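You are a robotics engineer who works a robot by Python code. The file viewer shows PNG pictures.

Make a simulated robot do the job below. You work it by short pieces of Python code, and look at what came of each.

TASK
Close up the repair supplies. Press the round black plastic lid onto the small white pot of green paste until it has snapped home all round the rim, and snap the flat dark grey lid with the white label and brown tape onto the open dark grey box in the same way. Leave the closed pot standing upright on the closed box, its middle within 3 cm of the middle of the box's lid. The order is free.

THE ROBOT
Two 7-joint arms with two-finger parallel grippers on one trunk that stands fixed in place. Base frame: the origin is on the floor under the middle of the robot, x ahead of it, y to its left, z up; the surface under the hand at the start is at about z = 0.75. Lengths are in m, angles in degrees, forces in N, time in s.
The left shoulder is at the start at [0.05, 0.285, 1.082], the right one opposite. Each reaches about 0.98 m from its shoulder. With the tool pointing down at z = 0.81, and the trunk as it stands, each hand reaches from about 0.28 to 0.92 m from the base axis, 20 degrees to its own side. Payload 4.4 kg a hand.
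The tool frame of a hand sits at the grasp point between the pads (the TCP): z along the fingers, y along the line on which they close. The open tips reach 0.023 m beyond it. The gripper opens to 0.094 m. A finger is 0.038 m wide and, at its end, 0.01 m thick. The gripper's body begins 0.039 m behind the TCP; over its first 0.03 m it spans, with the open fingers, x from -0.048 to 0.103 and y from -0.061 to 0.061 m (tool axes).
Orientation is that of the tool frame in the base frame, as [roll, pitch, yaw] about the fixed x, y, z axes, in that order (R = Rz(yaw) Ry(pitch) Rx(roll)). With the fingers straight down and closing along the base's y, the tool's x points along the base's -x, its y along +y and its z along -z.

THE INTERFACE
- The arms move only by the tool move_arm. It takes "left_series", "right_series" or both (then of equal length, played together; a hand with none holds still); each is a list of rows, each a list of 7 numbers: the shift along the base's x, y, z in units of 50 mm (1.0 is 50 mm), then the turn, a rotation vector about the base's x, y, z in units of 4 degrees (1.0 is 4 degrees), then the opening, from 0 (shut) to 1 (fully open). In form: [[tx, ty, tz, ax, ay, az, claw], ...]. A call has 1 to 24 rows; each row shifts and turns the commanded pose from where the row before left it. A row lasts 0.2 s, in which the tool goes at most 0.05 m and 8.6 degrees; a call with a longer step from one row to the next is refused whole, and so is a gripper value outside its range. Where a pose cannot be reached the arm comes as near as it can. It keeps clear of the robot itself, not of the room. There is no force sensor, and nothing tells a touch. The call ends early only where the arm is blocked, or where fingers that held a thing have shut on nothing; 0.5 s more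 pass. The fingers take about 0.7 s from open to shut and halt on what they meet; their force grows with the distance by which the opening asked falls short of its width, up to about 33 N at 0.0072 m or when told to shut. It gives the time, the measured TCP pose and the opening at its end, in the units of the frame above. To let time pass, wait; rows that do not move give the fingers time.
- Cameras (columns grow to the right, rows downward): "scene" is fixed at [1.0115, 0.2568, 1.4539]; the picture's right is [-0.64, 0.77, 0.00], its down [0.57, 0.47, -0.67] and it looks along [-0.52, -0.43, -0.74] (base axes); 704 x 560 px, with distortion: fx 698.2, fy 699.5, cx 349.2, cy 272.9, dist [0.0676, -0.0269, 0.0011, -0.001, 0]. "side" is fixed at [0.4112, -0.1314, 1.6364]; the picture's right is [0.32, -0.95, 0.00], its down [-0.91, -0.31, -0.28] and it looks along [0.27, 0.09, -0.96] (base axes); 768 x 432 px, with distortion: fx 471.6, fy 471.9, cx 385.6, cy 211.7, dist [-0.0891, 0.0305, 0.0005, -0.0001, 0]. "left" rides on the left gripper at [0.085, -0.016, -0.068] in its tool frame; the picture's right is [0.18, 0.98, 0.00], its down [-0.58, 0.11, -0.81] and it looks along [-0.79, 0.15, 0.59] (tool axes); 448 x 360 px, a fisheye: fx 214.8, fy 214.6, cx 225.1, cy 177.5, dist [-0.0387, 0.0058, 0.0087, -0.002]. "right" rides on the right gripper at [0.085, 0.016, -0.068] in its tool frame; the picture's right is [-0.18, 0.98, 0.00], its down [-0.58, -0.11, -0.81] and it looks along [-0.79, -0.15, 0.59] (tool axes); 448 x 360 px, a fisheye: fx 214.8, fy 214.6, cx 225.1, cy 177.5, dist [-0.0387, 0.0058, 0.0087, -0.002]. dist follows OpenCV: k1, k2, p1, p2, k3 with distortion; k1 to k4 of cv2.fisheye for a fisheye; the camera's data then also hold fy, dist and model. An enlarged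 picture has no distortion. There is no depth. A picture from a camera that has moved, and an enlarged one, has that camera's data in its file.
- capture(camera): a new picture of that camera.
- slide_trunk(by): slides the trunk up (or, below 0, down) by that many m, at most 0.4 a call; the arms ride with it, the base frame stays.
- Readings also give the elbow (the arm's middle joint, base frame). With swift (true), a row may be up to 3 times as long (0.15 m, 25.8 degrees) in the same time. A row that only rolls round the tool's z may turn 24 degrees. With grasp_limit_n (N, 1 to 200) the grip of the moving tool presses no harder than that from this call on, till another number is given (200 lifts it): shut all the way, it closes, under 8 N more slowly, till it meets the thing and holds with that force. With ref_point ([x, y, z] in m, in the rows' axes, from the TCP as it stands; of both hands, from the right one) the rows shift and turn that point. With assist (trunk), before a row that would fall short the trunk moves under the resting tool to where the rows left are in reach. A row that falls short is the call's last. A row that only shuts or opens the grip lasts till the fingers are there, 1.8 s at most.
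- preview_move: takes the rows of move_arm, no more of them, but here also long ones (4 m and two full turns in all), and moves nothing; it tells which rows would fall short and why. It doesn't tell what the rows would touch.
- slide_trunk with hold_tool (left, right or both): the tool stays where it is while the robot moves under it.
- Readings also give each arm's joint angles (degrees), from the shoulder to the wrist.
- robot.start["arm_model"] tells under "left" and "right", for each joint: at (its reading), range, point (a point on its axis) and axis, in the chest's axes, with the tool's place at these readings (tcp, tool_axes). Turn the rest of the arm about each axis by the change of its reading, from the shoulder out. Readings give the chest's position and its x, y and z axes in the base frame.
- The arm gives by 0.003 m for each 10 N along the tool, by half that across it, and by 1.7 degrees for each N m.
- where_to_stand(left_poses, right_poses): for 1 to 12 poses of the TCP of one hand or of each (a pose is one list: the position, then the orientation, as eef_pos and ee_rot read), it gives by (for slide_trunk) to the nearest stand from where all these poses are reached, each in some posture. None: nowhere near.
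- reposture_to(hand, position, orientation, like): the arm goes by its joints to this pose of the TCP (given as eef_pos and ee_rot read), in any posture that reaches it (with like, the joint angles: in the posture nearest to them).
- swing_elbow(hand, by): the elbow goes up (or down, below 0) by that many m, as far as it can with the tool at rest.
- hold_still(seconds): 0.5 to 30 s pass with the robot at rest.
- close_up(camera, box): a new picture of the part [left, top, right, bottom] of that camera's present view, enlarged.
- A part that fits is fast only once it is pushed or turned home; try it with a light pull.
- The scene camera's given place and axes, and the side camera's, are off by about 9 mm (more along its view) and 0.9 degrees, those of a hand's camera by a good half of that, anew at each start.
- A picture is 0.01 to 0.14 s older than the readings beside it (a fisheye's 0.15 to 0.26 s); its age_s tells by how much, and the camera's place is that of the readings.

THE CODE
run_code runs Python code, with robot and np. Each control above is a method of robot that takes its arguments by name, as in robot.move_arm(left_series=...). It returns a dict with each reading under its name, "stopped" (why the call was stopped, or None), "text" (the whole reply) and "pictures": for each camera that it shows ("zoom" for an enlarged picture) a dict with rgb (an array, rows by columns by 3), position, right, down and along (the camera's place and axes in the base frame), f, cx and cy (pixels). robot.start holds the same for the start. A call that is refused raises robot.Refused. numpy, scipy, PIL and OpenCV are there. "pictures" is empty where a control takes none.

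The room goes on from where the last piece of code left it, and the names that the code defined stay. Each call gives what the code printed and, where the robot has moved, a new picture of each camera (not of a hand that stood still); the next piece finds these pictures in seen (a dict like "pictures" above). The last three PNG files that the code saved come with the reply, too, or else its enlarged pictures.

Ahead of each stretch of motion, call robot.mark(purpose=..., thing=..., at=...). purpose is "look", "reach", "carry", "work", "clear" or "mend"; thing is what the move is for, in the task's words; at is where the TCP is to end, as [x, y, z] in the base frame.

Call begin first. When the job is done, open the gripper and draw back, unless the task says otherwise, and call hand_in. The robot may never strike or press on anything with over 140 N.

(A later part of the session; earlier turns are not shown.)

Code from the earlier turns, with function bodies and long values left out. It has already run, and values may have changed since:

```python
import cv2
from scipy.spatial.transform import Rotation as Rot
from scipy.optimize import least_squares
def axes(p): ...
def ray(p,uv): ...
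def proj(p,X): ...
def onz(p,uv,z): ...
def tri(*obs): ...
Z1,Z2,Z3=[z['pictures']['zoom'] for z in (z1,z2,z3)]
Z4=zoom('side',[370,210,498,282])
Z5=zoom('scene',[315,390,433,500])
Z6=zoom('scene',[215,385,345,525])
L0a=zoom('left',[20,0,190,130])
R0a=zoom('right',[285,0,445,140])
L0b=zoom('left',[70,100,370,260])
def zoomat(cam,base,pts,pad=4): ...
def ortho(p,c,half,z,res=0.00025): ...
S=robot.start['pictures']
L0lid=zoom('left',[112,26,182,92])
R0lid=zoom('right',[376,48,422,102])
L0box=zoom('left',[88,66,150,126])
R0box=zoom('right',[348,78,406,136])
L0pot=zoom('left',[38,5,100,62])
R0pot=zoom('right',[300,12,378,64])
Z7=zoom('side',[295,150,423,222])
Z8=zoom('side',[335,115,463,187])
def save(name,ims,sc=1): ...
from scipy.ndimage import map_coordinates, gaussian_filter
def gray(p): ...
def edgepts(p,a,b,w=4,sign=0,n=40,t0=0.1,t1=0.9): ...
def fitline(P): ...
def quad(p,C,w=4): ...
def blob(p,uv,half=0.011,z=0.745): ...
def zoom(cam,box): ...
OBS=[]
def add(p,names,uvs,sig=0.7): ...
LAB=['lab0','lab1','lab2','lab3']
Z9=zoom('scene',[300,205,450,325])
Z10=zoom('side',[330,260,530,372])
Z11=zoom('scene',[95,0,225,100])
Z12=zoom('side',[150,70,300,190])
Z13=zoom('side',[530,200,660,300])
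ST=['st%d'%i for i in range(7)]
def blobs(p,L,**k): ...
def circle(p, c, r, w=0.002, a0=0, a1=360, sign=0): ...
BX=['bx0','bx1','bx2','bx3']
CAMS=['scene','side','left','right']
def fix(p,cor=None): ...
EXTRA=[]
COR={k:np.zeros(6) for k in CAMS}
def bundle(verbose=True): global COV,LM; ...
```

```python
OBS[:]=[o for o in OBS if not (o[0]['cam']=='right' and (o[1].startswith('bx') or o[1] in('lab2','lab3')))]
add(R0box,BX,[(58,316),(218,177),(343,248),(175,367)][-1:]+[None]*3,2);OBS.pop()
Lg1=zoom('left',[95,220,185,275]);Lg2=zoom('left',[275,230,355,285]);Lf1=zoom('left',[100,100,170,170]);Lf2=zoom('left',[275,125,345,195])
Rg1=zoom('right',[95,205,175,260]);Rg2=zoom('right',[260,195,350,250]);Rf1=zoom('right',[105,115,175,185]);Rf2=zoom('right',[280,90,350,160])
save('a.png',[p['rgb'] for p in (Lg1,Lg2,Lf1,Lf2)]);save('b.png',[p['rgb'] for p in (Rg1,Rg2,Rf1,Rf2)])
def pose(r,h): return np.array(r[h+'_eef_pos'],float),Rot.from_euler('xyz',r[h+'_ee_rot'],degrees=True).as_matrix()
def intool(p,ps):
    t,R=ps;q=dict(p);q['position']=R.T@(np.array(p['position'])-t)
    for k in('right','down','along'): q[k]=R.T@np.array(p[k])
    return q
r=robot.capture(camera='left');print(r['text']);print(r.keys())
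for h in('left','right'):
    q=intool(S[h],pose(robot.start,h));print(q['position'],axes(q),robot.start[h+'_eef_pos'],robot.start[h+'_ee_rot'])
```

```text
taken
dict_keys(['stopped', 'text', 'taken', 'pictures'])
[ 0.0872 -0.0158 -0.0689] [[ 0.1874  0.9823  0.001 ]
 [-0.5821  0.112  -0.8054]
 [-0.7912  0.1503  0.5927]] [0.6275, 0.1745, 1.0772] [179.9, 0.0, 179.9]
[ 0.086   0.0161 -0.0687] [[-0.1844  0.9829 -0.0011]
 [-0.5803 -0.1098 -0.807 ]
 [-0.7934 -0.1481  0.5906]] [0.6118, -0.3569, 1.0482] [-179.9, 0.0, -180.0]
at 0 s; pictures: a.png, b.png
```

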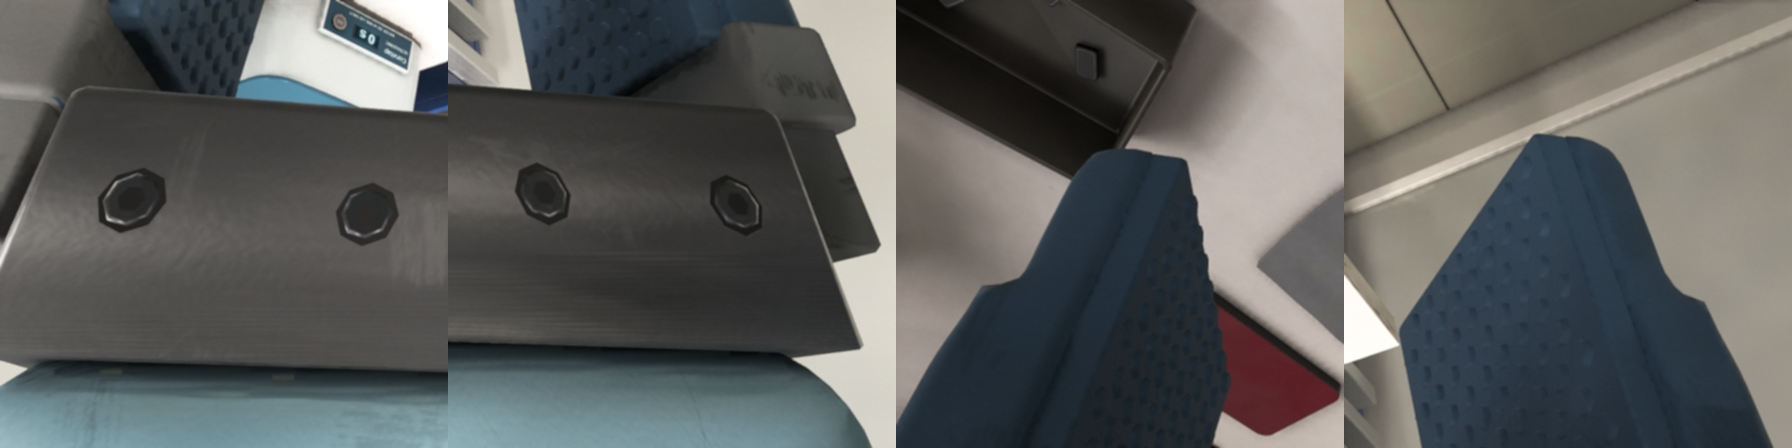

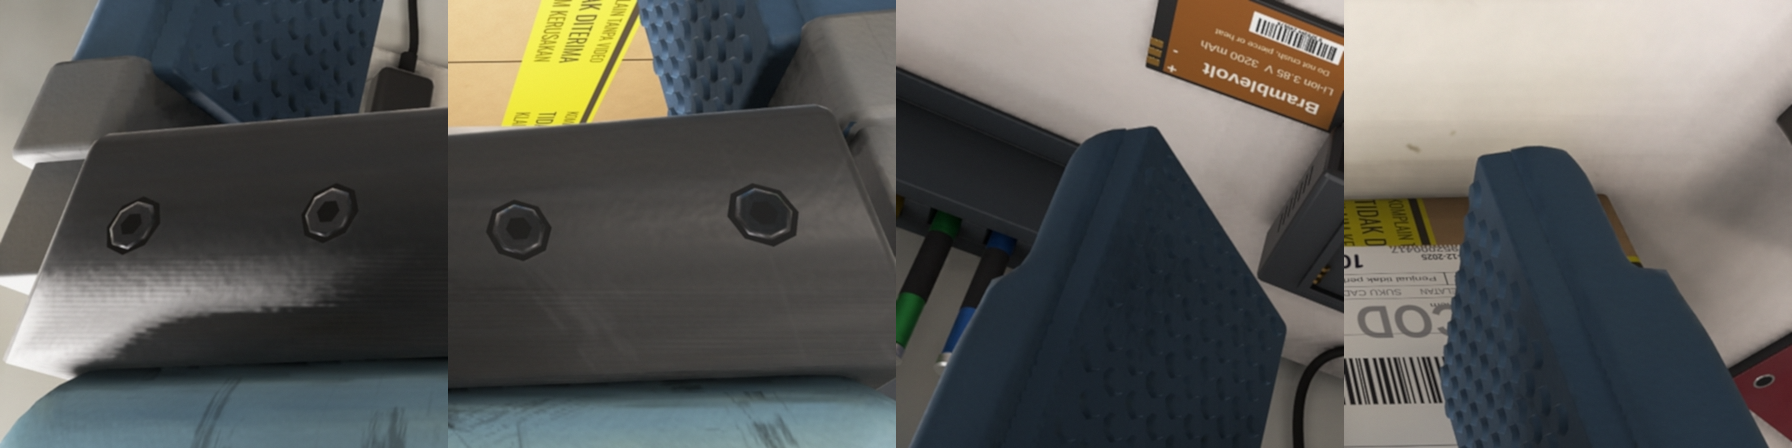

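```python
def addT(p,ps,name,sx,sy,uv,sig=0.7):
    q=intool(p,ps);m=np.array([sx,sy,1.])
    for k in('position','right','down','along'): q[k]=q[k]*m
    add(q,[name],[uv],sig)
PL0,PR0=pose(robot.start,'left'),pose(robot.start,'right')
addT(Lg1,PL0,'Tso',1,-1,(132,200),.3);addT(Lg1,PL0,'Tsi',1,-1,(367,214),.3);addT(Lg2,PL0,'Tsi',1,1,(95,193),.3);addT(Lg2,PL0,'Tso',1,1,(288,205),.3)
addT(Rg1,PR0,'Tso',1,-1,(133,225),.3);addT(Rg1,PR0,'Tsi',1,-1,(330,212),.3);addT(Rg2,PR0,'Tsi',1,1,(71,230),.3);addT(Rg2,PR0,'Tso',1,1,(315,214),.3)
addT(Z11,PR0,'Tso',-1,1,(320,162),1.5);addT(Z11,PR0,'Tsi',-1,1,(258,131),1.5);addT(Z13,PR0,'Tso',1,1,(294,284),1.5);addT(Z13,PR0,'Tsi',1,1,(361,305),1.5)
addT(Lf1,PL0,'Tf',1,-1,(291,160));addT(Lf2,PL0,'Tf',1,1,(189,135));addT(Lf2,PL0,'Tf',-1,1,(55,329))
addT(Rf1,PR0,'Tf',1,-1,(261,127));addT(Rf1,PR0,'Tf',-1,-1,(390,328));addT(Rf2,PR0,'Tf',1,1,(134,156))
addT(Z11,PR0,'Tf',1,-1,(289,253),1.5);addT(Z11,PR0,'Tf',-1,-1,(151,326),1.5)
addT(Z11,PR0,'Tc',-1,1,(484,243),1.5);addT(Z11,PR0,'Tc',1,1,(564,201),1.5);addT(Z13,PR0,'Tc',1,1,(207,216),1.5);addT(Z13,PR0,'Tc',-1,1,(223,149),1.5)
addT(Z12,PL0,'Tc',1,-1,(465,219),1.5);addT(Z12,PL0,'Tc',-1,-1,(486,173),1.5)
EXTRA[:]=[lambda c,L,t:(L['Tf']-[0.019,0.047,0.023])/[.0007,.0004,.0006]]
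bundle()
```

```text
scene [ 0.3311  0.3137 -0.1485] [-2.337  -1.7725 -6.4917] sd [1.6586 2.1835 1.21  ]
side [-0.4756 -0.5484 -0.2019] [ 3.6844 -8.1692  3.8292] sd [1.415  1.5191 1.1017]
left [-0.2108  0.671   0.1912] [ 1.8171 -5.0812 -1.1858] sd [0.171  0.5569 0.8057]
right [ 0.1207 -0.3224  0.4558] [-0.1843  1.1802 -4.9381] sd [0.1933 0.551  0.8279]
table 0.7484617525283116 0.001095105855438556
Tc [ 0.01    0.0621 -0.0326] [0.3 0.5 0.9] [('sc', 0.2), ('sc', 0.4), ('si', 1.0), ('si', 0.2), ('si', 1.5), ('si', 0.4)]
Tf [0.0184 0.0476 0.023 ] [0.2 0.3 0.6] [('le', 0.7), ('le', 0.2), ('le', 0.9), ('ri', 0.2), ('ri', 0.7), ('ri', 0.6), ('sc', 0.3), ('sc', 0.7)]
Tsi [ 0.0263  0.0215 -0.048 ] [0.5 0.2 0.7] [('le', 0.8), ('le', 0.5), ('ri', 0.3), ('ri', 0.2), ('sc', 0.1), ('si', 0.5)]
Tso [ 0.0263  0.0392 -0.048 ] [0.5 0.4 0.7] [('le', 0.8), ('le', 0.5), ('ri', 0.1), ('ri', 0.1), ('sc', 0.2), ('si', 1.1)]
bx0 [ 0.801  -0.0995  0.7895] [1.  0.8 1.6] [('sc', 0.7), ('si', 0.4), ('le', 1.0)]
bx1 [ 0.7313 -0.0572  0.7898] [1.  0.8 1.6] [('sc', 0.8), ('si', 0.7), ('le', 0.4)]
bx2 [0.7825 0.0283 0.7885] [1.1 0.7 1.6] [('sc', 0.3), ('si', 1.2), ('le', 0.7)]
bx3 [ 0.853  -0.0138  0.7886] [1.1 0.8 1.9] [('sc', 0.3), ('si', 0.3)]
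lab0 [ 0.7008 -0.0323  0.751 ] [0.8 0.5 1.2] [('sc', 0.2), ('si', 0.3), ('le', 0.2), ('ri', 0.5)]
lab1 [ 0.678  -0.0096  0.751 ] [0.8 0.4 1.2] [('sc', 0.2), ('si', 0.2), ('le', 0.2), ('ri', 0.1)]
lab2 [0.7191 0.0318 0.751 ] [0.9 0.5 1.2] [('sc', 0.2), ('si', 0.2), ('le', 0.1)]
lab3 [0.7419 0.009  0.751 ] [0.9 0.5 1.2] [('sc', 0.2), ('si', 0.4), ('le', 0.7)]
pot [ 0.6607 -0.2059  0.7683] [0.7 0.4 1.1] [('sc', 0.7), ('si', 0.4), ('le', 0.8), ('ri', 0.1)]
st0 [ 0.5518 -0.0766  0.7484] [0.8 0.4 1.1] [('sc', 0.2), ('si', 0.2), ('le', 0.1), ('ri', 0.0)]
st3 [ 0.5129 -0.1038  0.7485] [0.8 0.4 1.1] [('sc', 0.1), ('si', 0.3), ('le', 0.2), ('ri', 0.2)]
st4 [ 0.5016 -0.1149  0.7485] [0.8 0.4 1.1] [('sc', 0.1), ('si', 0.2), ('ri', 0.3)]
st5 [ 0.4641 -0.1601  0.7485] [0.8 0.5 1.1] [('sc', 0.1), ('si', 0.1)]
st6 [ 0.4319 -0.1973  0.7485] [0.8 0.5 1.1] [('sc', 0.3), ('si', 0.2)]
stA [ 0.7146 -0.1672  0.7485] [0.8 0.5 1.1] [('sc', 0.2), ('si', 0.2)]
extra [-0.9  1.5 -0. ]
at 0 s; pictures: none, as the robot has not moved
```

```python
def rect(P):
    P=np.array(P);c=P.mean(0);a=(P[1]-P[0]+P[2]-P[3])/2;b=(P[3]-P[0]+P[2]-P[1])/2
    return c,round(np.linalg.norm(a),4),round(np.linalg.norm(b),4),round(np.degrees(np.arctan2(a[1],a[0])),2),round(np.degrees(np.arctan2(b[1],b[0])),2)
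for p,C in ((Z5,[(133,76),(508,46),(578,481),(170,515)]),(Z7,[(522,291),(291,399),(160,133),(387,31)]),(L0lid,[(97,230),(211,85),(404,320),(293,417)])):
    q=quad(p,C);P=onz(fix(p),q,0.751);print(p['cam'],rect(P));print(P[:,:2].ravel())
print(rect([LM[k] for k in LAB]));print(rect([LM[k] for k in BX]))
save('a.png',[ortho(fix(p),(0.792,-0.0355),0.075,0.789) for p in (Z6,Z8,L0box)])
save('b.png',[Z5['rgb'][460:540,140:280],Z5['rgb'][440:520,480:620]],6)
save('c.png',[Z7['rgb'][340:420,260:380],Z7['rgb'][250:330,440:550],L0lid['rgb'][70:150,170:260]],6)
```

```text
scene (array([0.7082, 0.0291, 0.751 ]), np.float64(0.0851), np.float64(0.1045), np.float64(135.73), np.float64(45.12))
[ 0.7016 -0.0378  0.641   0.0219  0.7144  0.0956  0.7757  0.0366]
side (array([0.7073, 0.0285, 0.751 ]), np.float64(0.0849), np.float64(0.1044), np.float64(134.98), np.float64(45.15))
[ 0.7006 -0.0384  0.6404  0.0215  0.7142  0.0957  0.7741  0.0354]
left (array([0.7073, 0.0292, 0.751 ]), np.float64(0.0856), np.float64(0.1041), np.float64(134.9), np.float64(45.18))
[ 0.701  -0.038   0.6402  0.0226  0.7139  0.0965  0.774   0.0358]
(array([ 0.71  , -0.0003,  0.751 ]), np.float64(0.0322), np.float64(0.0583), np.float64(135.07), np.float64(45.15))
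(array([ 0.792 , -0.0356,  0.7891]), np.float64(0.0818), np.float64(0.1), np.float64(148.96), np.float64(58.91))
at 0 s; pictures: a.png, b.png, c.png
```

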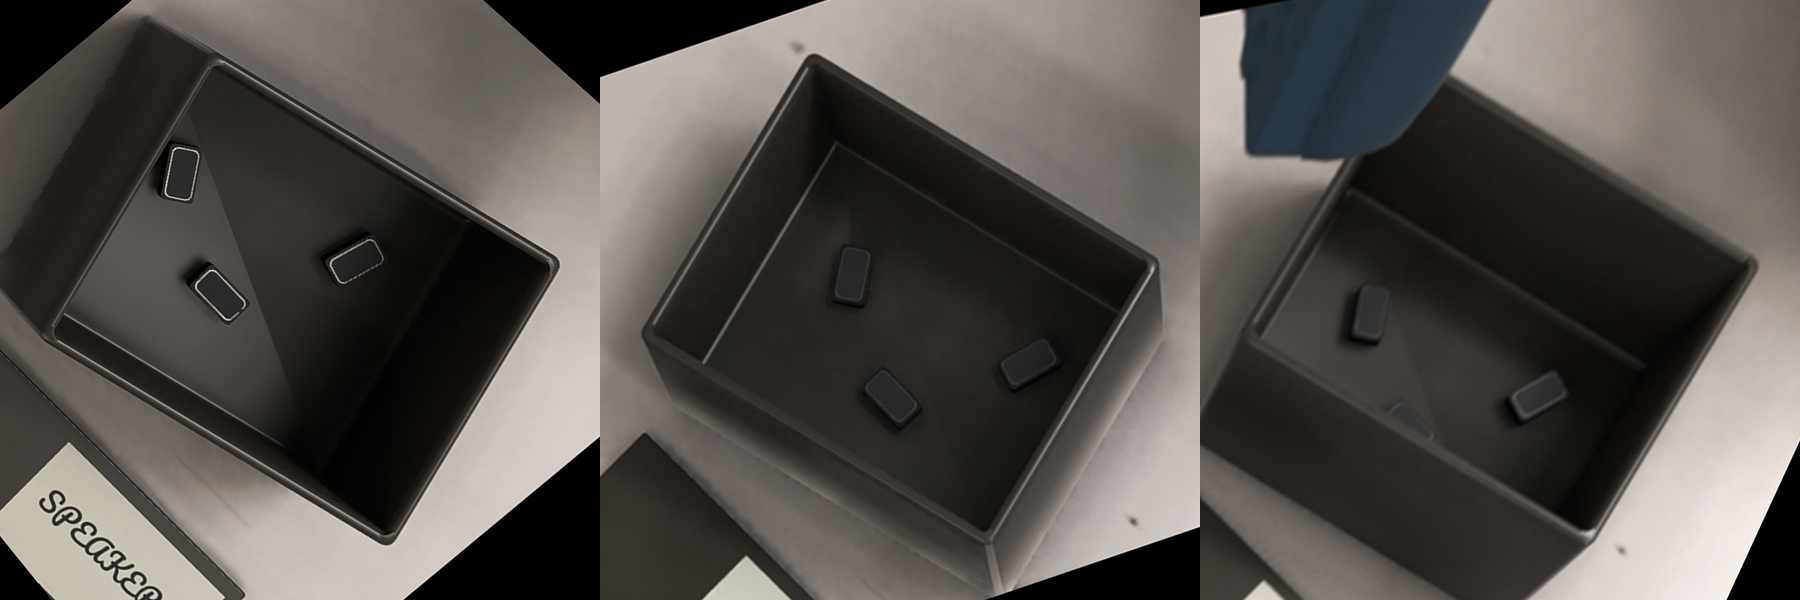

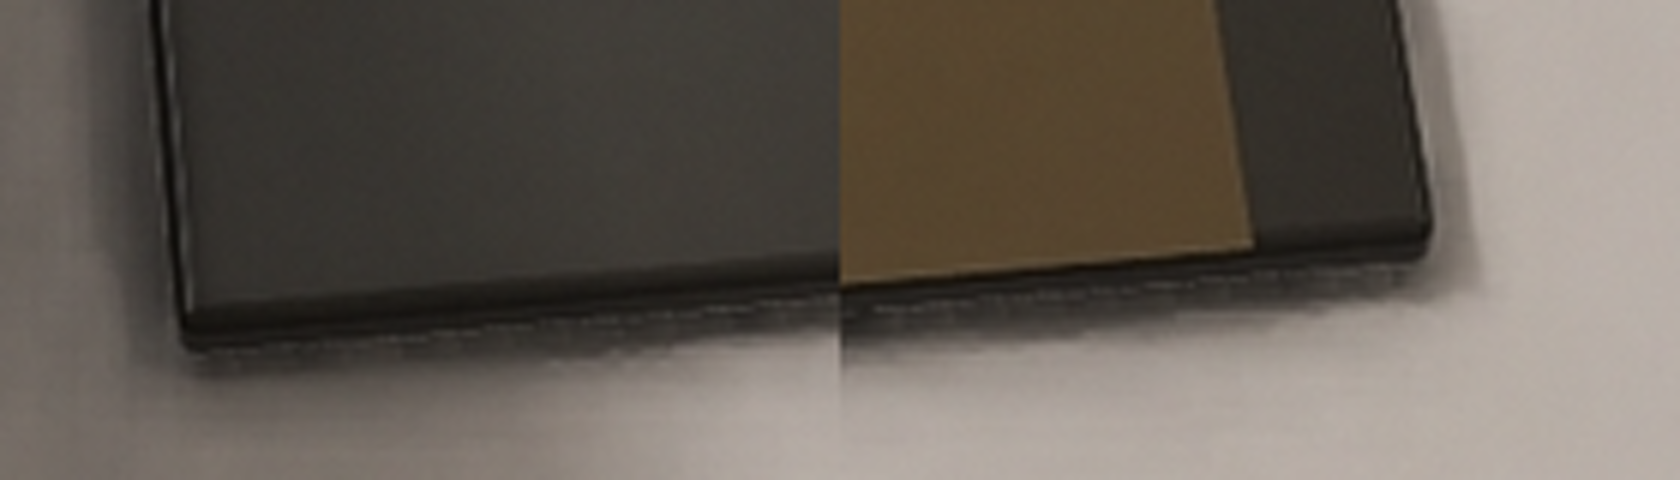

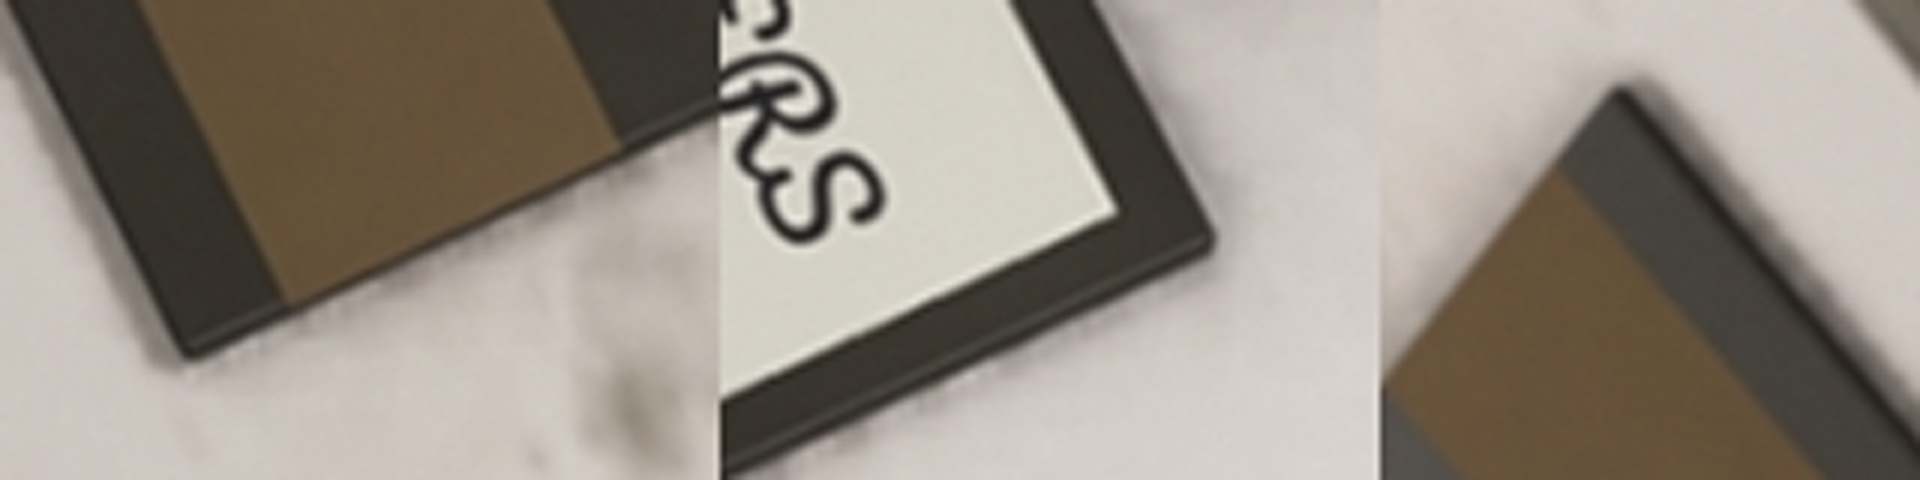

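```python
def onplane(p,uv,ax,val):
    d=ray(p,uv);o=np.array(p['position']);return o+d*((val-o[ax])/d[:,ax:ax+1])
print(onplane(fix(intool(Lf1,PL0)),[(87,286),(125,278),(198,155)],0,0.0165))
print(onplane(fix(intool(Rf2,PR0)),[(322,268),(296,264),(222,150)],0,0.0165))
def Rdown(yaw): return Rot.from_euler('xyz',[180,0,180+yaw],degrees=True)
last=robot.start
def show(r):
    global last
    last=r
    for h in('left','right'): print(h,r[h+'_eef_pos'],r[h+'_ee_rot'],r[h+'_grip_width'],r[h+'_joint angles'])
    print('t',r['time_s'],'stopped',r['stopped'],'chest',r['chest position'])
def path(p0,R0,pts,R1,g0,g1,n,rot_end=1.0,rot_start=0.0,gspan=(0,1)):
    # smooth curve (Bezier with control points pts[:-1]) with eased timing
    C=np.array([p0]+list(pts),float);from math import comb
    u=np.linspace(0,1,400);k=len(C)-1;B=sum(comb(k,i)*(u**i*(1-u)**(k-i))[:,None]*C[i] for i in range(k+1))
    L=np.r_[0,np.cumsum(np.linalg.norm(np.diff(B,axis=0),axis=1))]
    s=(1-np.cos(np.pi*np.linspace(0,1,n+1)))/2
    P=np.array([np.interp(s*L[-1],L,B[:,j]) for j in range(3)]).T
    rv=np.degrees((R1*R0.inv()).as_rotvec())
    t=np.linspace(0,1,n+1);w=(1-np.cos(np.pi*np.clip((t-rot_start)/(rot_end-rot_start),0,1)))/2
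    g=g0+(g1-g0)*np.clip((t-gspan[0])/(gspan[1]-gspan[0]),0,1)
    return [[*map(float,(P[i+1]-P[i])/0.05),*map(float,rv*(w[i+1]-w[i])/4),float(np.clip(g[i+1],0,1))] for i in range(n)]
def cur(h): return np.array(last[h+'_eef_pos'],float),Rot.from_euler('xyz',last[h+'_ee_rot'],degrees=True)
p0,R0=cur('left')
rows=path(p0,Rdown(0),[(0.7027,0.0269,0.96),(0.7027,0.0269,0.83)],Rdown(45.1),1,1,12)
print(robot.preview_move(left_series=rows)['text'])
print(robot.preview_move(left_series=rows+[[0,0,-1.2,0,0,0,1],[0,0,1.2,0,0,0,1],[1.75,-1.3,0,0,0,3.5,1],[0,0,-.6,0,0,0,1]])['text'])
```

```text
[[ 0.0165 -0.0612  0.0028]
 [ 0.0165 -0.0584  0.0044]
 [ 0.0165 -0.0575  0.0235]]
[[0.0165 0.0615 0.0037]
 [0.0165 0.0594 0.0048]
 [0.0165 0.0578 0.0245]]
every row is in reach
every row is in reach
at 0 s; pictures: scene, side
```

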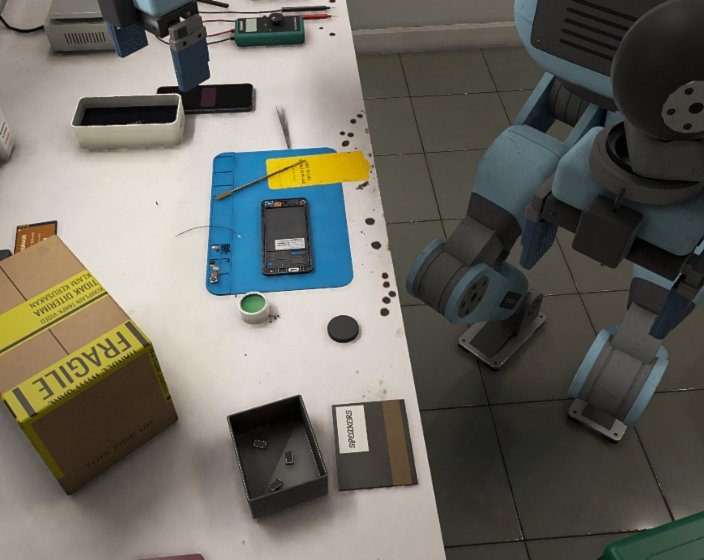

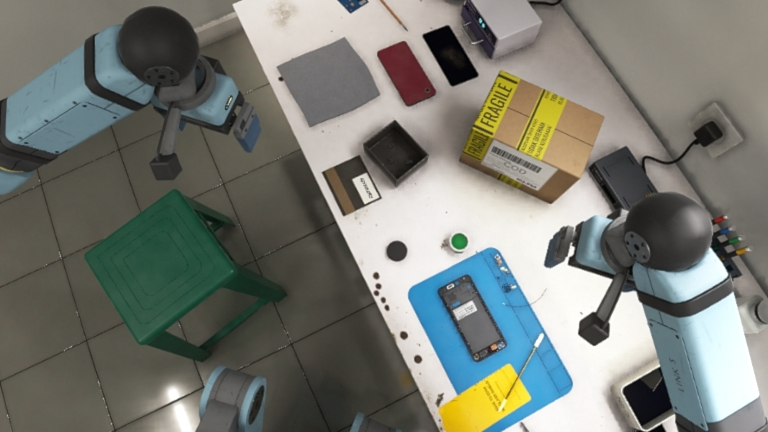

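```python
robot.mark(purpose='reach',thing='flat dark grey lid',at=[0.7027,0.0269,0.771])
r1=robot.move_arm(left_series=rows);show(r1)
CMD={'left':[np.array([0.7027,0.0269,0.83]),Rdown(45.1),1.0]}
q=intool(r1['pictures']['left'],pose(r1,'left'));print(q['position'],axes(q))
```

```text
left [0.7025, 0.0275, 0.8305] [-179.9, -0.2, -134.9] 0.0943 [79.9, 11.0, -86.0, 66.6, 80.2, -87.7, 100.6]
right [0.6118, -0.3569, 1.0482] [-179.9, 0.0, -180.0] 0.094 [80.2, 49.4, -58.2, 95.7, -94.4, 114.7, -136.5]
t 2.9 stopped None chest [-0.0003, 0.001, 1.0821]
Traceback (most recent call last):
  File "code12", line 4, in <module>
    q=intool(r1['pictures']['left'],pose(r1,'left'));print(q['position'],axes(q))
             ~~~~~~~~~~~~~~^^^^^^^^
KeyError: 'left'
at 3 s; pictures: scene, left, side
```

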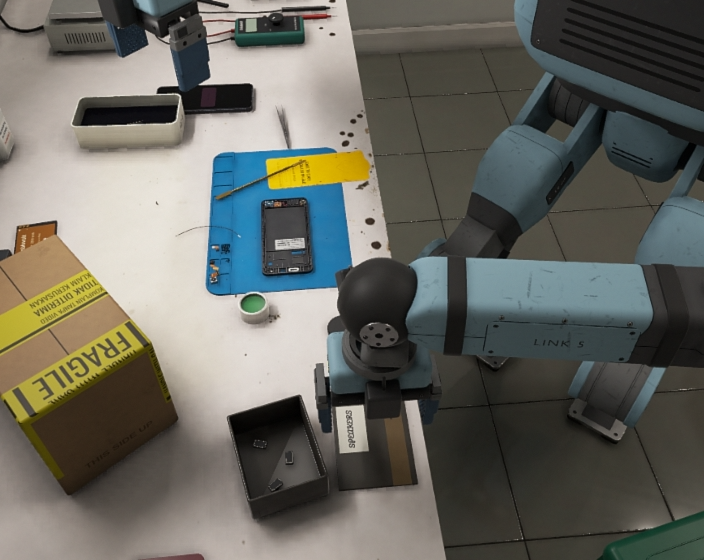

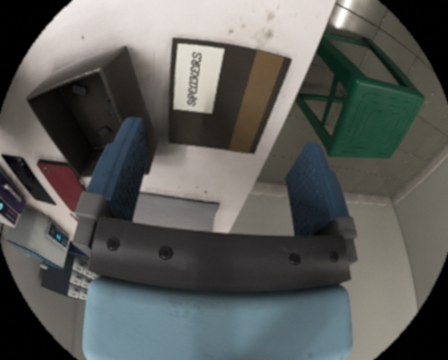

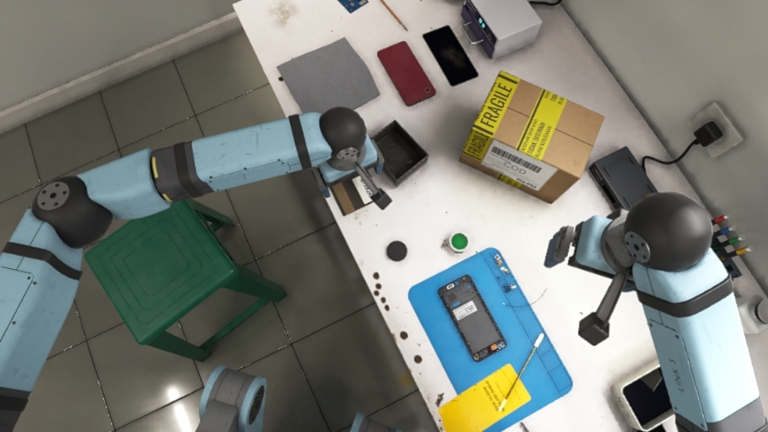

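```python
PL1=pose(r1,'left')
L1=zoom('left',[160,30,300,165]);L1b=zoom('left',[20,40,165,185]);Z14=zoom('scene',[300,350,450,500])
q=intool(L1,PL1);print(q['position'],axes(q))
print(proj(fix(L1),[LM[k] for k in LAB]))
print(proj(fix(L1b),[LM[k] for k in BX]))
```

```text
[ 0.0874 -0.0167 -0.0689] [[ 0.1857  0.9827  0.0018]
 [-0.581   0.1114 -0.8062]
 [-0.7924  0.1486  0.5916]]
[[ 66.4453  75.2785]
 [205.88   105.2563]
 [173.9234 311.1661]
 [ 71.984  294.8637]]
[[126.1296 313.1417]
 [284.3508 303.2367]
 [361.3235 431.7115]
 [271.1714 434.6983]]
at 3 s; pictures: 038_zoom.png, 039_zoom.png, 040_zoom.png
```

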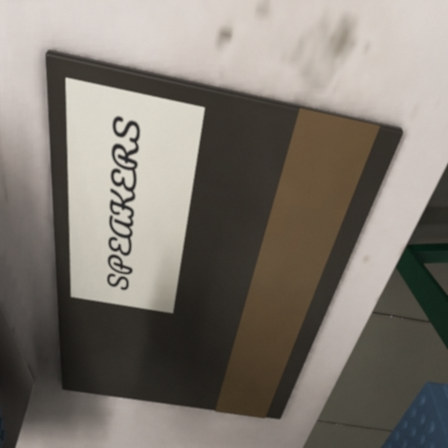

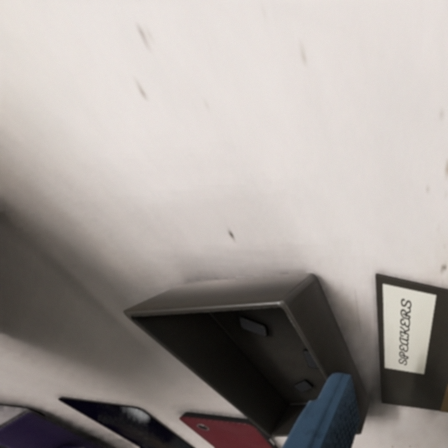

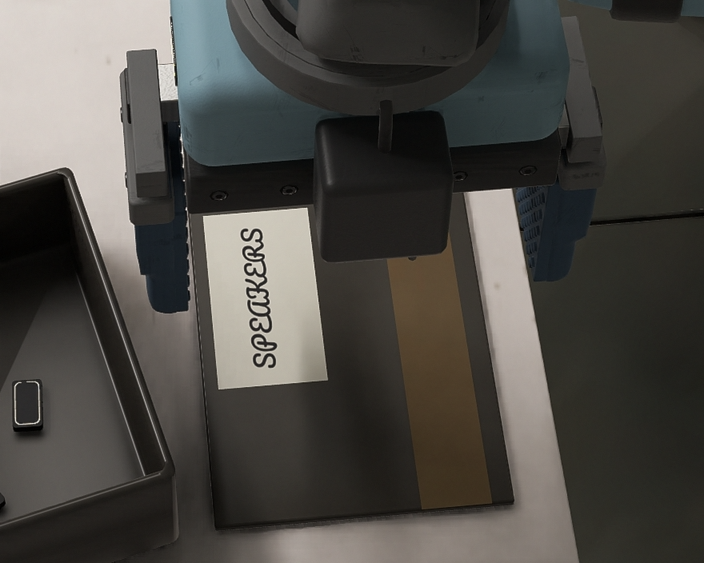

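```python
add(L1,LAB,quad(L1,[(65,77),(205,107),(173,313),(71,297)]),0.6)
addT(Z14,PL1,'Tso',-1,-1,(219,196),1.2);addT(Z14,PL1,'Tsi',-1,-1,(290,190),1.2);addT(Z14,PL1,'Tsi',-1,1,(459,176),1.2);addT(Z14,PL1,'Tso',-1,1,(528,170),1.2)
add(L1b,BX[:2],[(126,313),(284,303)],2)
bundle()
for p,C in ((L1,[(47,52),(403,129),(279,418),(62,388)]),(Z7,[(522,291),(291,399),(160,133),(387,31)])):
    q=quad(p,C);P=onz(fix(p),q,LM['lab0'][2]);print(p['cam'],rect(P));print(P[:,:2].ravel())
L1c=zoom('left',[60,42,160,110]);L1d=zoom('left',[165,30,215,70])
```

```text
scene [ 0.4597  0.3572 -0.1297] [-1.9612 -3.9666 -5.9764] sd [1.163  1.6841 0.9827]
side [-0.5666 -0.5649 -0.1925] [ 3.6118 -7.2018  4.1564] sd [1.1071 1.0658 1.0588]
left [-0.1144  0.7193  0.2423] [ 1.921  -5.2643 -1.3245] sd [0.1299 0.5023 0.5476]
right [ 0.2389 -0.37    0.4134] [-0.2778  0.9511 -5.1118] sd [0.1558 0.5131 0.5649]
table 0.7489916937167567 0.0008229403071367641
Tc [ 0.0099  0.0622 -0.0328] [0.3 0.5 0.9] [('sc', 0.1), ('sc', 0.2), ('si', 1.2), ('si', 0.2), ('si', 1.2), ('si', 0.3)]
Tf [0.0184 0.0476 0.023 ] [0.2 0.2 0.6] [('le', 0.8), ('le', 0.4), ('le', 0.9), ('ri', 0.3), ('ri', 0.8), ('ri', 0.7), ('sc', 0.4), ('sc', 0.7)]
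Tsi [ 0.0265  0.0215 -0.048 ] [0.4 0.2 0.6] [('le', 0.8), ('le', 0.6), ('ri', 0.4), ('ri', 0.3), ('sc', 0.5), ('si', 0.2), ('sc', 0.9), ('sc', 0.4)]
Tso [ 0.0265  0.0392 -0.048 ] [0.4 0.2 0.7] [('le', 1.3), ('le', 0.7), ('ri', 0.3), ('ri', 0.3), ('sc', 0.6), ('si', 1.1), ('sc', 1.5), ('sc', 0.3)]
bx0 [ 0.8011 -0.0996  0.7901] [0.7 0.6 1.1] [('sc', 0.9), ('si', 0.6), ('le', 0.7), ('le', 0.4)]
bx1 [ 0.7314 -0.0574  0.7904] [0.6 0.5 1.2] [('sc', 0.8), ('si', 0.6), ('le', 0.7), ('le', 0.4)]
bx2 [0.7825 0.0281 0.7895] [0.7 0.6 1.4] [('sc', 0.4), ('si', 1.3), ('le', 0.7)]
bx3 [ 0.853  -0.0139  0.7898] [0.7 0.7 1.6] [('sc', 0.2), ('si', 0.2)]
lab0 [ 0.7011 -0.0324  0.752 ] [0.2 0.3 0.7] [('sc', 0.5), ('si', 0.3), ('le', 0.0), ('ri', 0.5), ('le', 0.2)]
lab1 [ 0.6783 -0.0097  0.7519] [0.2 0.3 0.8] [('sc', 0.2), ('si', 0.1), ('le', 0.2), ('ri', 0.2), ('le', 0.2)]
lab2 [0.7193 0.0316 0.752 ] [0.2 0.3 0.7] [('sc', 0.3), ('si', 0.3), ('le', 0.3), ('le', 0.7)]
lab3 [0.7422 0.0088 0.752 ] [0.3 0.3 0.8] [('sc', 0.7), ('si', 0.5), ('le', 0.4), ('le', 0.7)]
pot [ 0.661  -0.2058  0.7691] [0.3 0.3 0.8] [('sc', 0.4), ('si', 0.4), ('le', 0.5), ('ri', 0.2)]
st0 [ 0.5522 -0.0767  0.749 ] [0.3 0.3 0.8] [('sc', 0.1), ('si', 0.1), ('le', 0.2), ('ri', 0.0)]
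st3 [ 0.5134 -0.1039  0.749 ] [0.3 0.3 0.8] [('sc', 0.1), ('si', 0.2), ('le', 0.3), ('ri', 0.2)]
st4 [ 0.5021 -0.115   0.749 ] [0.3 0.3 0.8] [('sc', 0.2), ('si', 0.1), ('ri', 0.3)]
st5 [ 0.4647 -0.1601  0.749 ] [0.4 0.4 0.8] [('sc', 0.1), ('si', 0.1)]
st6 [ 0.4325 -0.1973  0.749 ] [0.5 0.4 0.9] [('sc', 0.1), ('si', 0.1)]
stA [ 0.7148 -0.1672  0.749 ] [0.3 0.3 0.8] [('sc', 0.3), ('si', 0.3)]
extra [-0.9  1.5 -0.1]
left (array([0.7078, 0.028 , 0.752 ]), np.float64(0.0845), np.float64(0.1042), np.float64(134.93), np.float64(44.99))
[ 0.7008 -0.0386  0.6411  0.021   0.7149  0.0949  0.7744  0.0349]
side (array([0.7076, 0.0283, 0.752 ]), np.float64(0.0849), np.float64(0.1043), np.float64(135.01), np.float64(45.15))
[ 0.7009 -0.0385  0.6407  0.0213  0.7145  0.0954  0.7743  0.0352]
at 3 s; pictures: 041_zoom.png, 042_zoom.png
```

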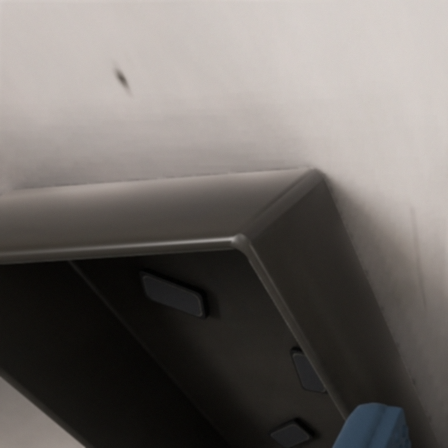

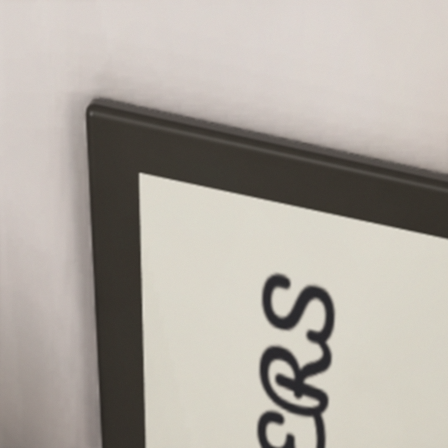

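```python
def go(h,pts,R1=None,g1=None,n=6,extra=[],**k):
    p0,R0,g0=CMD[h];R1=R0 if R1 is None else R1;g1=g0 if g1 is None else g1
    mk={a:k.pop(a) for a in list(k) if a in('grasp_limit_n','assist')}
    rows=path(p0,R0,pts,R1,g0,g1,n,**k)+extra
    r=robot.move_arm(**{h+'_series':rows},**mk)
    CMD[h]=[np.array(pts[-1],float)+sum((np.array(e[:3])*0.05 for e in extra),np.zeros(3)),R1,rows[-1][6]];show(r);print('cmd',CMD[h][0],'err mm',(np.array(r[h+'_eef_pos'])-CMD[h][0])*1e3);return r
r2=go('left',[(0.7029,0.0265,0.7712)],n=7)
PL2=pose(r2,'left')
L2=zoom('left',[115,70,335,215]);Z15=zoom('scene',[305,385,455,500])
```

```text
left [0.7018, 0.0272, 0.7727] [-179.9, -0.2, -134.9] 0.0943 [76.1, 10.0, -88.0, 63.8, 78.1, -83.4, 99.4]
right [0.6114, -0.3569, 1.0485] [-179.9, 0.0, -180.0] 0.094 [80.1, 49.5, -58.2, 95.7, -94.4, 114.7, -136.5]
t 4.6 stopped None chest [-0.0007, 0.001, 1.0827]
cmd [0.7029 0.0265 0.7712] err mm [-1.1  0.7  1.5]
at 5 s; pictures: scene, left, side, 044_zoom.png, 045_zoom.png
```

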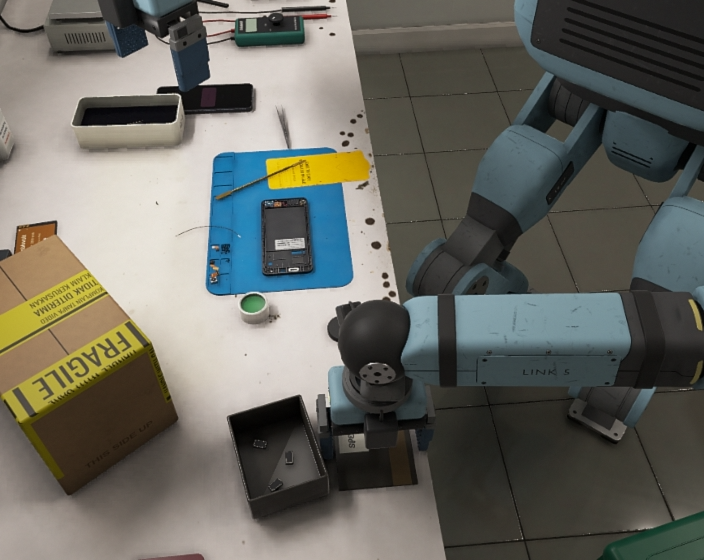

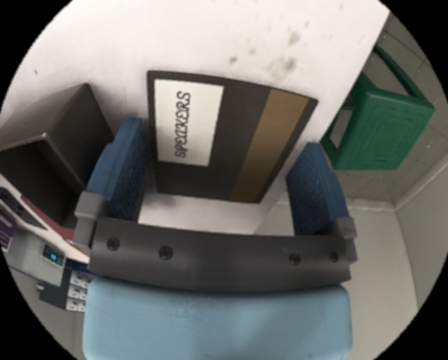

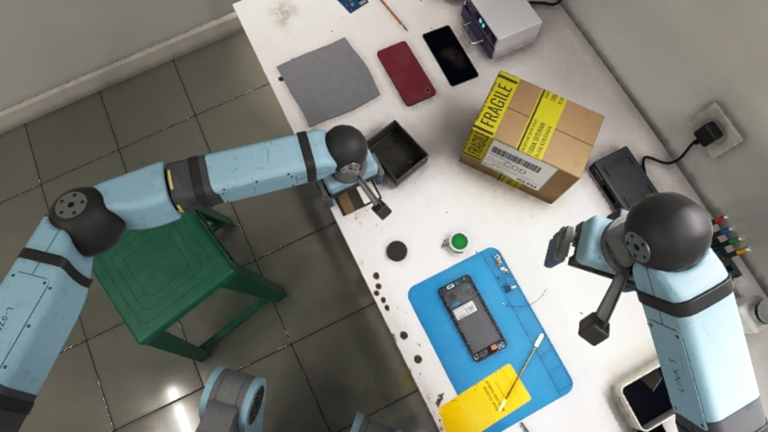

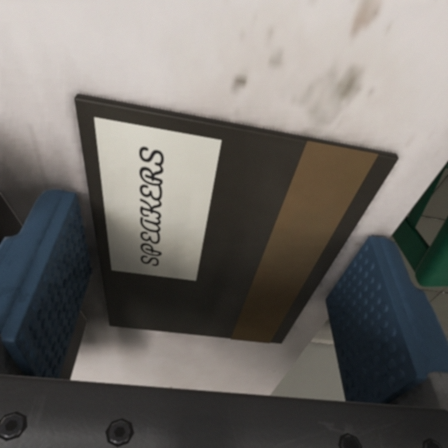

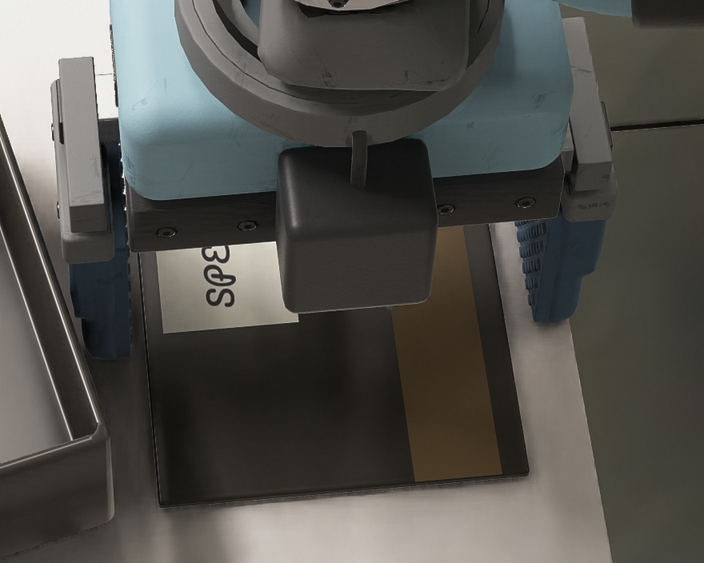

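```python
LIDc=np.array([0.7077,0.0282,0.752]);LIDR=Rot.from_euler('z',45.05,degrees=True)
LABm=LIDR.inv().apply(np.array([LM[k] for k in LAB])-LIDc);LABm[:,2]=0;print(LABm)
# tape corners from the hover picture
tq=quad(L1,[(299,109),(380,126),(265,416),(216,410)],2);TAPm=LIDR.inv().apply(onz(fix(L1),tq,0.752)-LIDc);print(TAPm)
def lidpose(obs,c0,yaw0):
    def res(x):
        R=Rot.from_euler('xyz',x[3:],degrees=True)
        return np.concatenate([(proj(p,R.apply(M)+x[:3])-uv).ravel() for p,M,uv in obs])
    f=least_squares(res,[*c0,0,0,yaw0],x_scale=[.001]*3+[1]*3,loss='soft_l1');return f.x,np.abs(f.fun).max()
lq=quad(L2,[(94,117),(222,141),(195,281),(112,270)]);tq=quad(L2,[(306,141),(378,154),(273,342),(232,338)],2)
print(lidpose([(fix(L2),LABm,lq),(fix(L2),TAPm,tq)],LIDc,45))
print(L2['position']-L1['position'])
```

```text
[[-0.0476 -0.0381  0.    ]
 [-0.0476 -0.0059  0.    ]
 [ 0.0106 -0.0059  0.    ]
 [ 0.0106 -0.0381  0.    ]]
[[-0.0517  0.0158  0.    ]
 [-0.0523  0.0359  0.    ]
 [ 0.0525  0.0359  0.    ]
 [ 0.0525  0.0158  0.    ]]
(array([ 0.7078,  0.0281,  0.7509,  0.2872, -0.0556, 44.9556]), np.float64(1.8329278108753613))
[ 0.0003 -0.0005 -0.0579]
at 5 s; pictures: none, as the robot has not moved
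```

```python
def grip(h,g,lim=None,d=(0,0,0)):
    k={} if lim is None else {'grasp_limit_n':lim}
    rows=([[*(float(x)/0.05 for x in d),0,0,0,CMD[h][2]]] if any(d) else [])+[[0,0,0,0,0,0,g]]
    r=robot.move_arm(**{h+'_series':rows},**k);CMD[h][2]=g;CMD[h][0]=CMD[h][0]+d;show(r);return r
r3=grip('left',0,8,d=(0,0,-0.0004))
L3=zoom('left',[115,70,335,215]);Z16=zoom('scene',[305,385,455,500])
```

```text
left [0.702, 0.0271, 0.7725] [180.0, 0.0, -134.7] 0.0845 [76.2, 9.8, -88.1, 63.6, 78.0, -83.6, 99.5]
right [0.6114, -0.3569, 1.0485] [-179.9, 0.0, -180.0] 0.094 [80.1, 49.5, -58.2, 95.7, -94.4, 114.7, -136.5]
t 5.8 stopped None chest [-0.0007, 0.001, 1.0826]
at 6 s; pictures: scene, left, side, 048_zoom.png, 049_zoom.png
```

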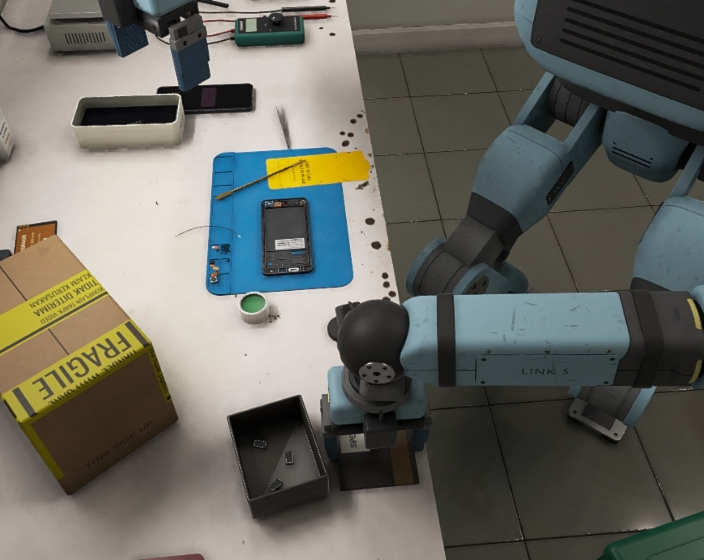

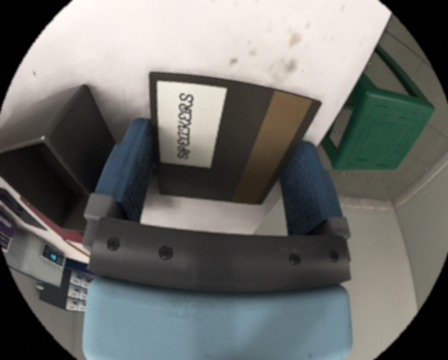

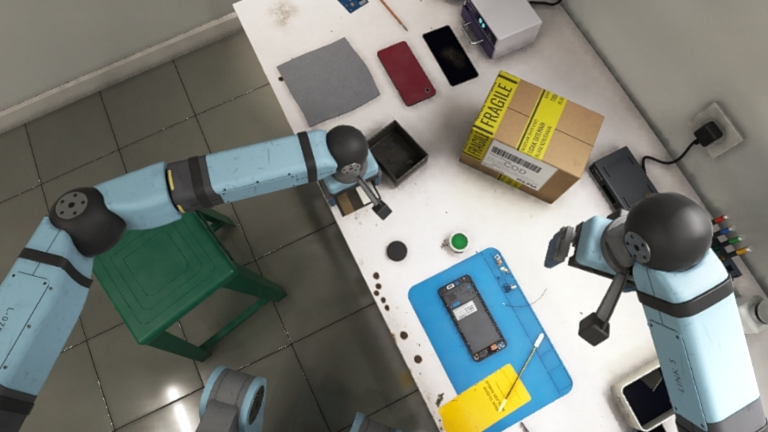

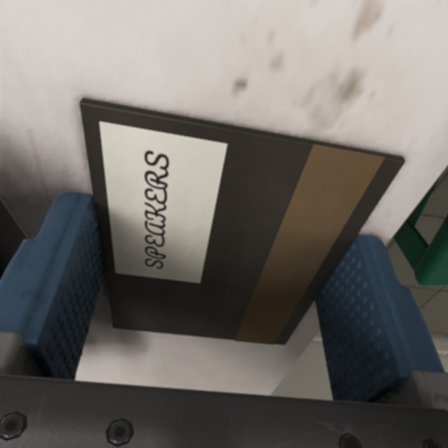

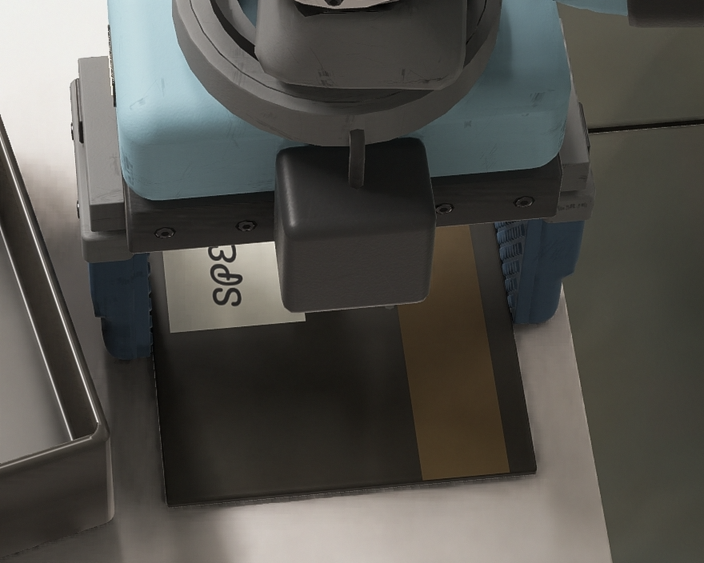

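```python
def ortho2(p,c,yaw,hx,hy,res=0.0002):
    R=Rot.from_euler('z',yaw,degrees=True);nx,ny=int(2*hx/res)+1,int(2*hy/res)+1
    X,Y=np.meshgrid(np.linspace(hx,-hx,nx),np.linspace(hy,-hy,ny),indexing='ij')
    P=R.apply(np.c_[X.ravel(),Y.ravel(),np.zeros(nx*ny)])+c
    cc=(P-p['position'])@np.linalg.inv(axes(p));uv=np.c_[p['f']*cc[:,0]/cc[:,2]+p['cx'],p['f']*cc[:,1]/cc[:,2]+p['cy']].astype(np.float32).reshape(nx,ny,2)
    return cv2.remap(p['rgb'],uv[...,0],uv[...,1],cv2.INTER_CUBIC)
def gam(im,g=0.6): return (255*(im/255.)**g).astype(np.uint8)
BOXc=np.array([0.792,-0.0357,0.790]);BOXyaw=58.95
ims=[]
for p in (Z6,Z8,L0box):
    im=gam(ortho2(fix(p),BOXc,BOXyaw,0.062,0.052));cx,cy=260,310
    for t in np.linspace(-1,1,15):
        for s in(-1,1):
            cv2.circle(im,(int(round(cx+s*211.2)),int(round(cy+t*259))),1,(255,0,0),-1);cv2.circle(im,(int(round(cx+t*211.2)),int(round(cy+s*259))),1,(255,0,0),-1)
    ims.append(im)
save('a.png',ims)
PL3=pose(r3,'left')
lq=quad(L3,[(99,121),(227,144),(201,284),(115,273)]);tq=quad(L3,[(312,144),(385,157),(278,344),(236,340)],2)
x,e=lidpose([(fix(L3),LABm,lq),(fix(L3),TAPm,tq)],LIDc,45);print(x,e,PL3[1].T@(x[:3]-PL3[0]))
```

```text
[ 0.7069  0.0299  0.7528  0.2281  0.0057 45.2628] 1.8391587477987628 [-0.0054 -0.0016  0.0197]
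at 6 s; pictures: a.png
```

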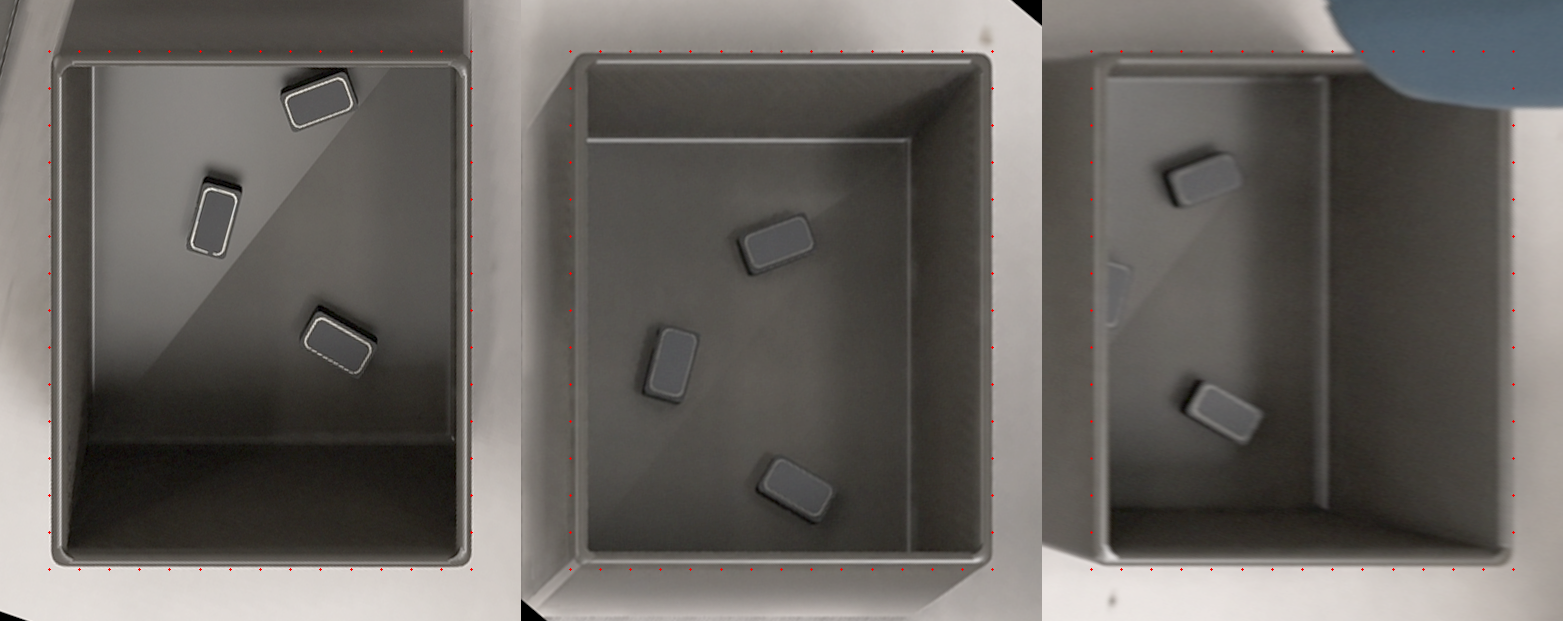

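```python
MOUNT={h:intool(S[h],pose(robot.start,h)) for h in('left','right')}
def tcam(p):
    q=dict(p)
    for k in('position','right','down','along'): q[k]=MOUNT[p['cam']][k]
    return fix(q)
def wcam(p,ps):
    q=tcam(p);t,R=ps;q['position']=R@q['position']+t
    for k in('right','down','along'): q[k]=R@q[k]
    return q
for p,ps in((L1,PL1),(L2,PL2),(L3,PL3)): print(intool(p,ps)['position'])
x,e=lidpose([(wcam(L3,PL3),LABm,lq),(wcam(L3,PL3),TAPm,tq)],LIDc,45);off=PL3[1].T@(x[:3]-PL3[0]);print(x,e,off)
BOXc=np.array([0.7921,-0.0358,0.790])
Rb=Rdown(58.9)
tgt=BOXc-Rb.apply([off[0],0,0]);tgt[2]=0.790+0.023+0.008
tgt[:2]-=[-0.0002,0.0006]
print(tgt)
robot.mark(purpose='carry',thing='flat dark grey lid',at=[tgt[0],tgt[1],0.813])
p0=CMD['left'][0]
pts=[p0+[0,0,0.07],p0+[-0.005,0.004,0.10],tgt+[0,0,0.04],tgt]
rows=np.array(path(p0,CMD['left'][1],pts,Rb,0,0,13,rot_start=0.35,rot_end=0.9));print(p0+np.cumsum(rows[:,:3],0)*0.05)
```

```text
[ 0.0874 -0.0167 -0.0689]
[ 0.0868 -0.0175 -0.0688]
[ 0.0863 -0.0172 -0.0699]
[ 0.7051  0.0301  0.7516  0.1198  0.1255 45.4829] 1.8391813842436875 [-0.0043 -0.0001  0.0209]
[ 0.7901 -0.0401  0.821 ]
[[ 0.7029  0.0265  0.7735]
 [ 0.7029  0.0265  0.7815]
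 [ 0.7029  0.0265  0.7943]
 [ 0.7038  0.0259  0.8112]
 [ 0.7077  0.0229  0.8304]
 [ 0.7191  0.0142  0.8466]
 [ 0.736   0.0012  0.8533]
 [ 0.7534 -0.012   0.8528]
 [ 0.7688 -0.0238  0.848 ]
 [ 0.7806 -0.0329  0.8403]
 [ 0.7877 -0.0383  0.8311]
 [ 0.7899 -0.04    0.8237]
 [ 0.7901 -0.0401  0.821 ]]
at 6 s; pictures: none, as the robot has not moved
```

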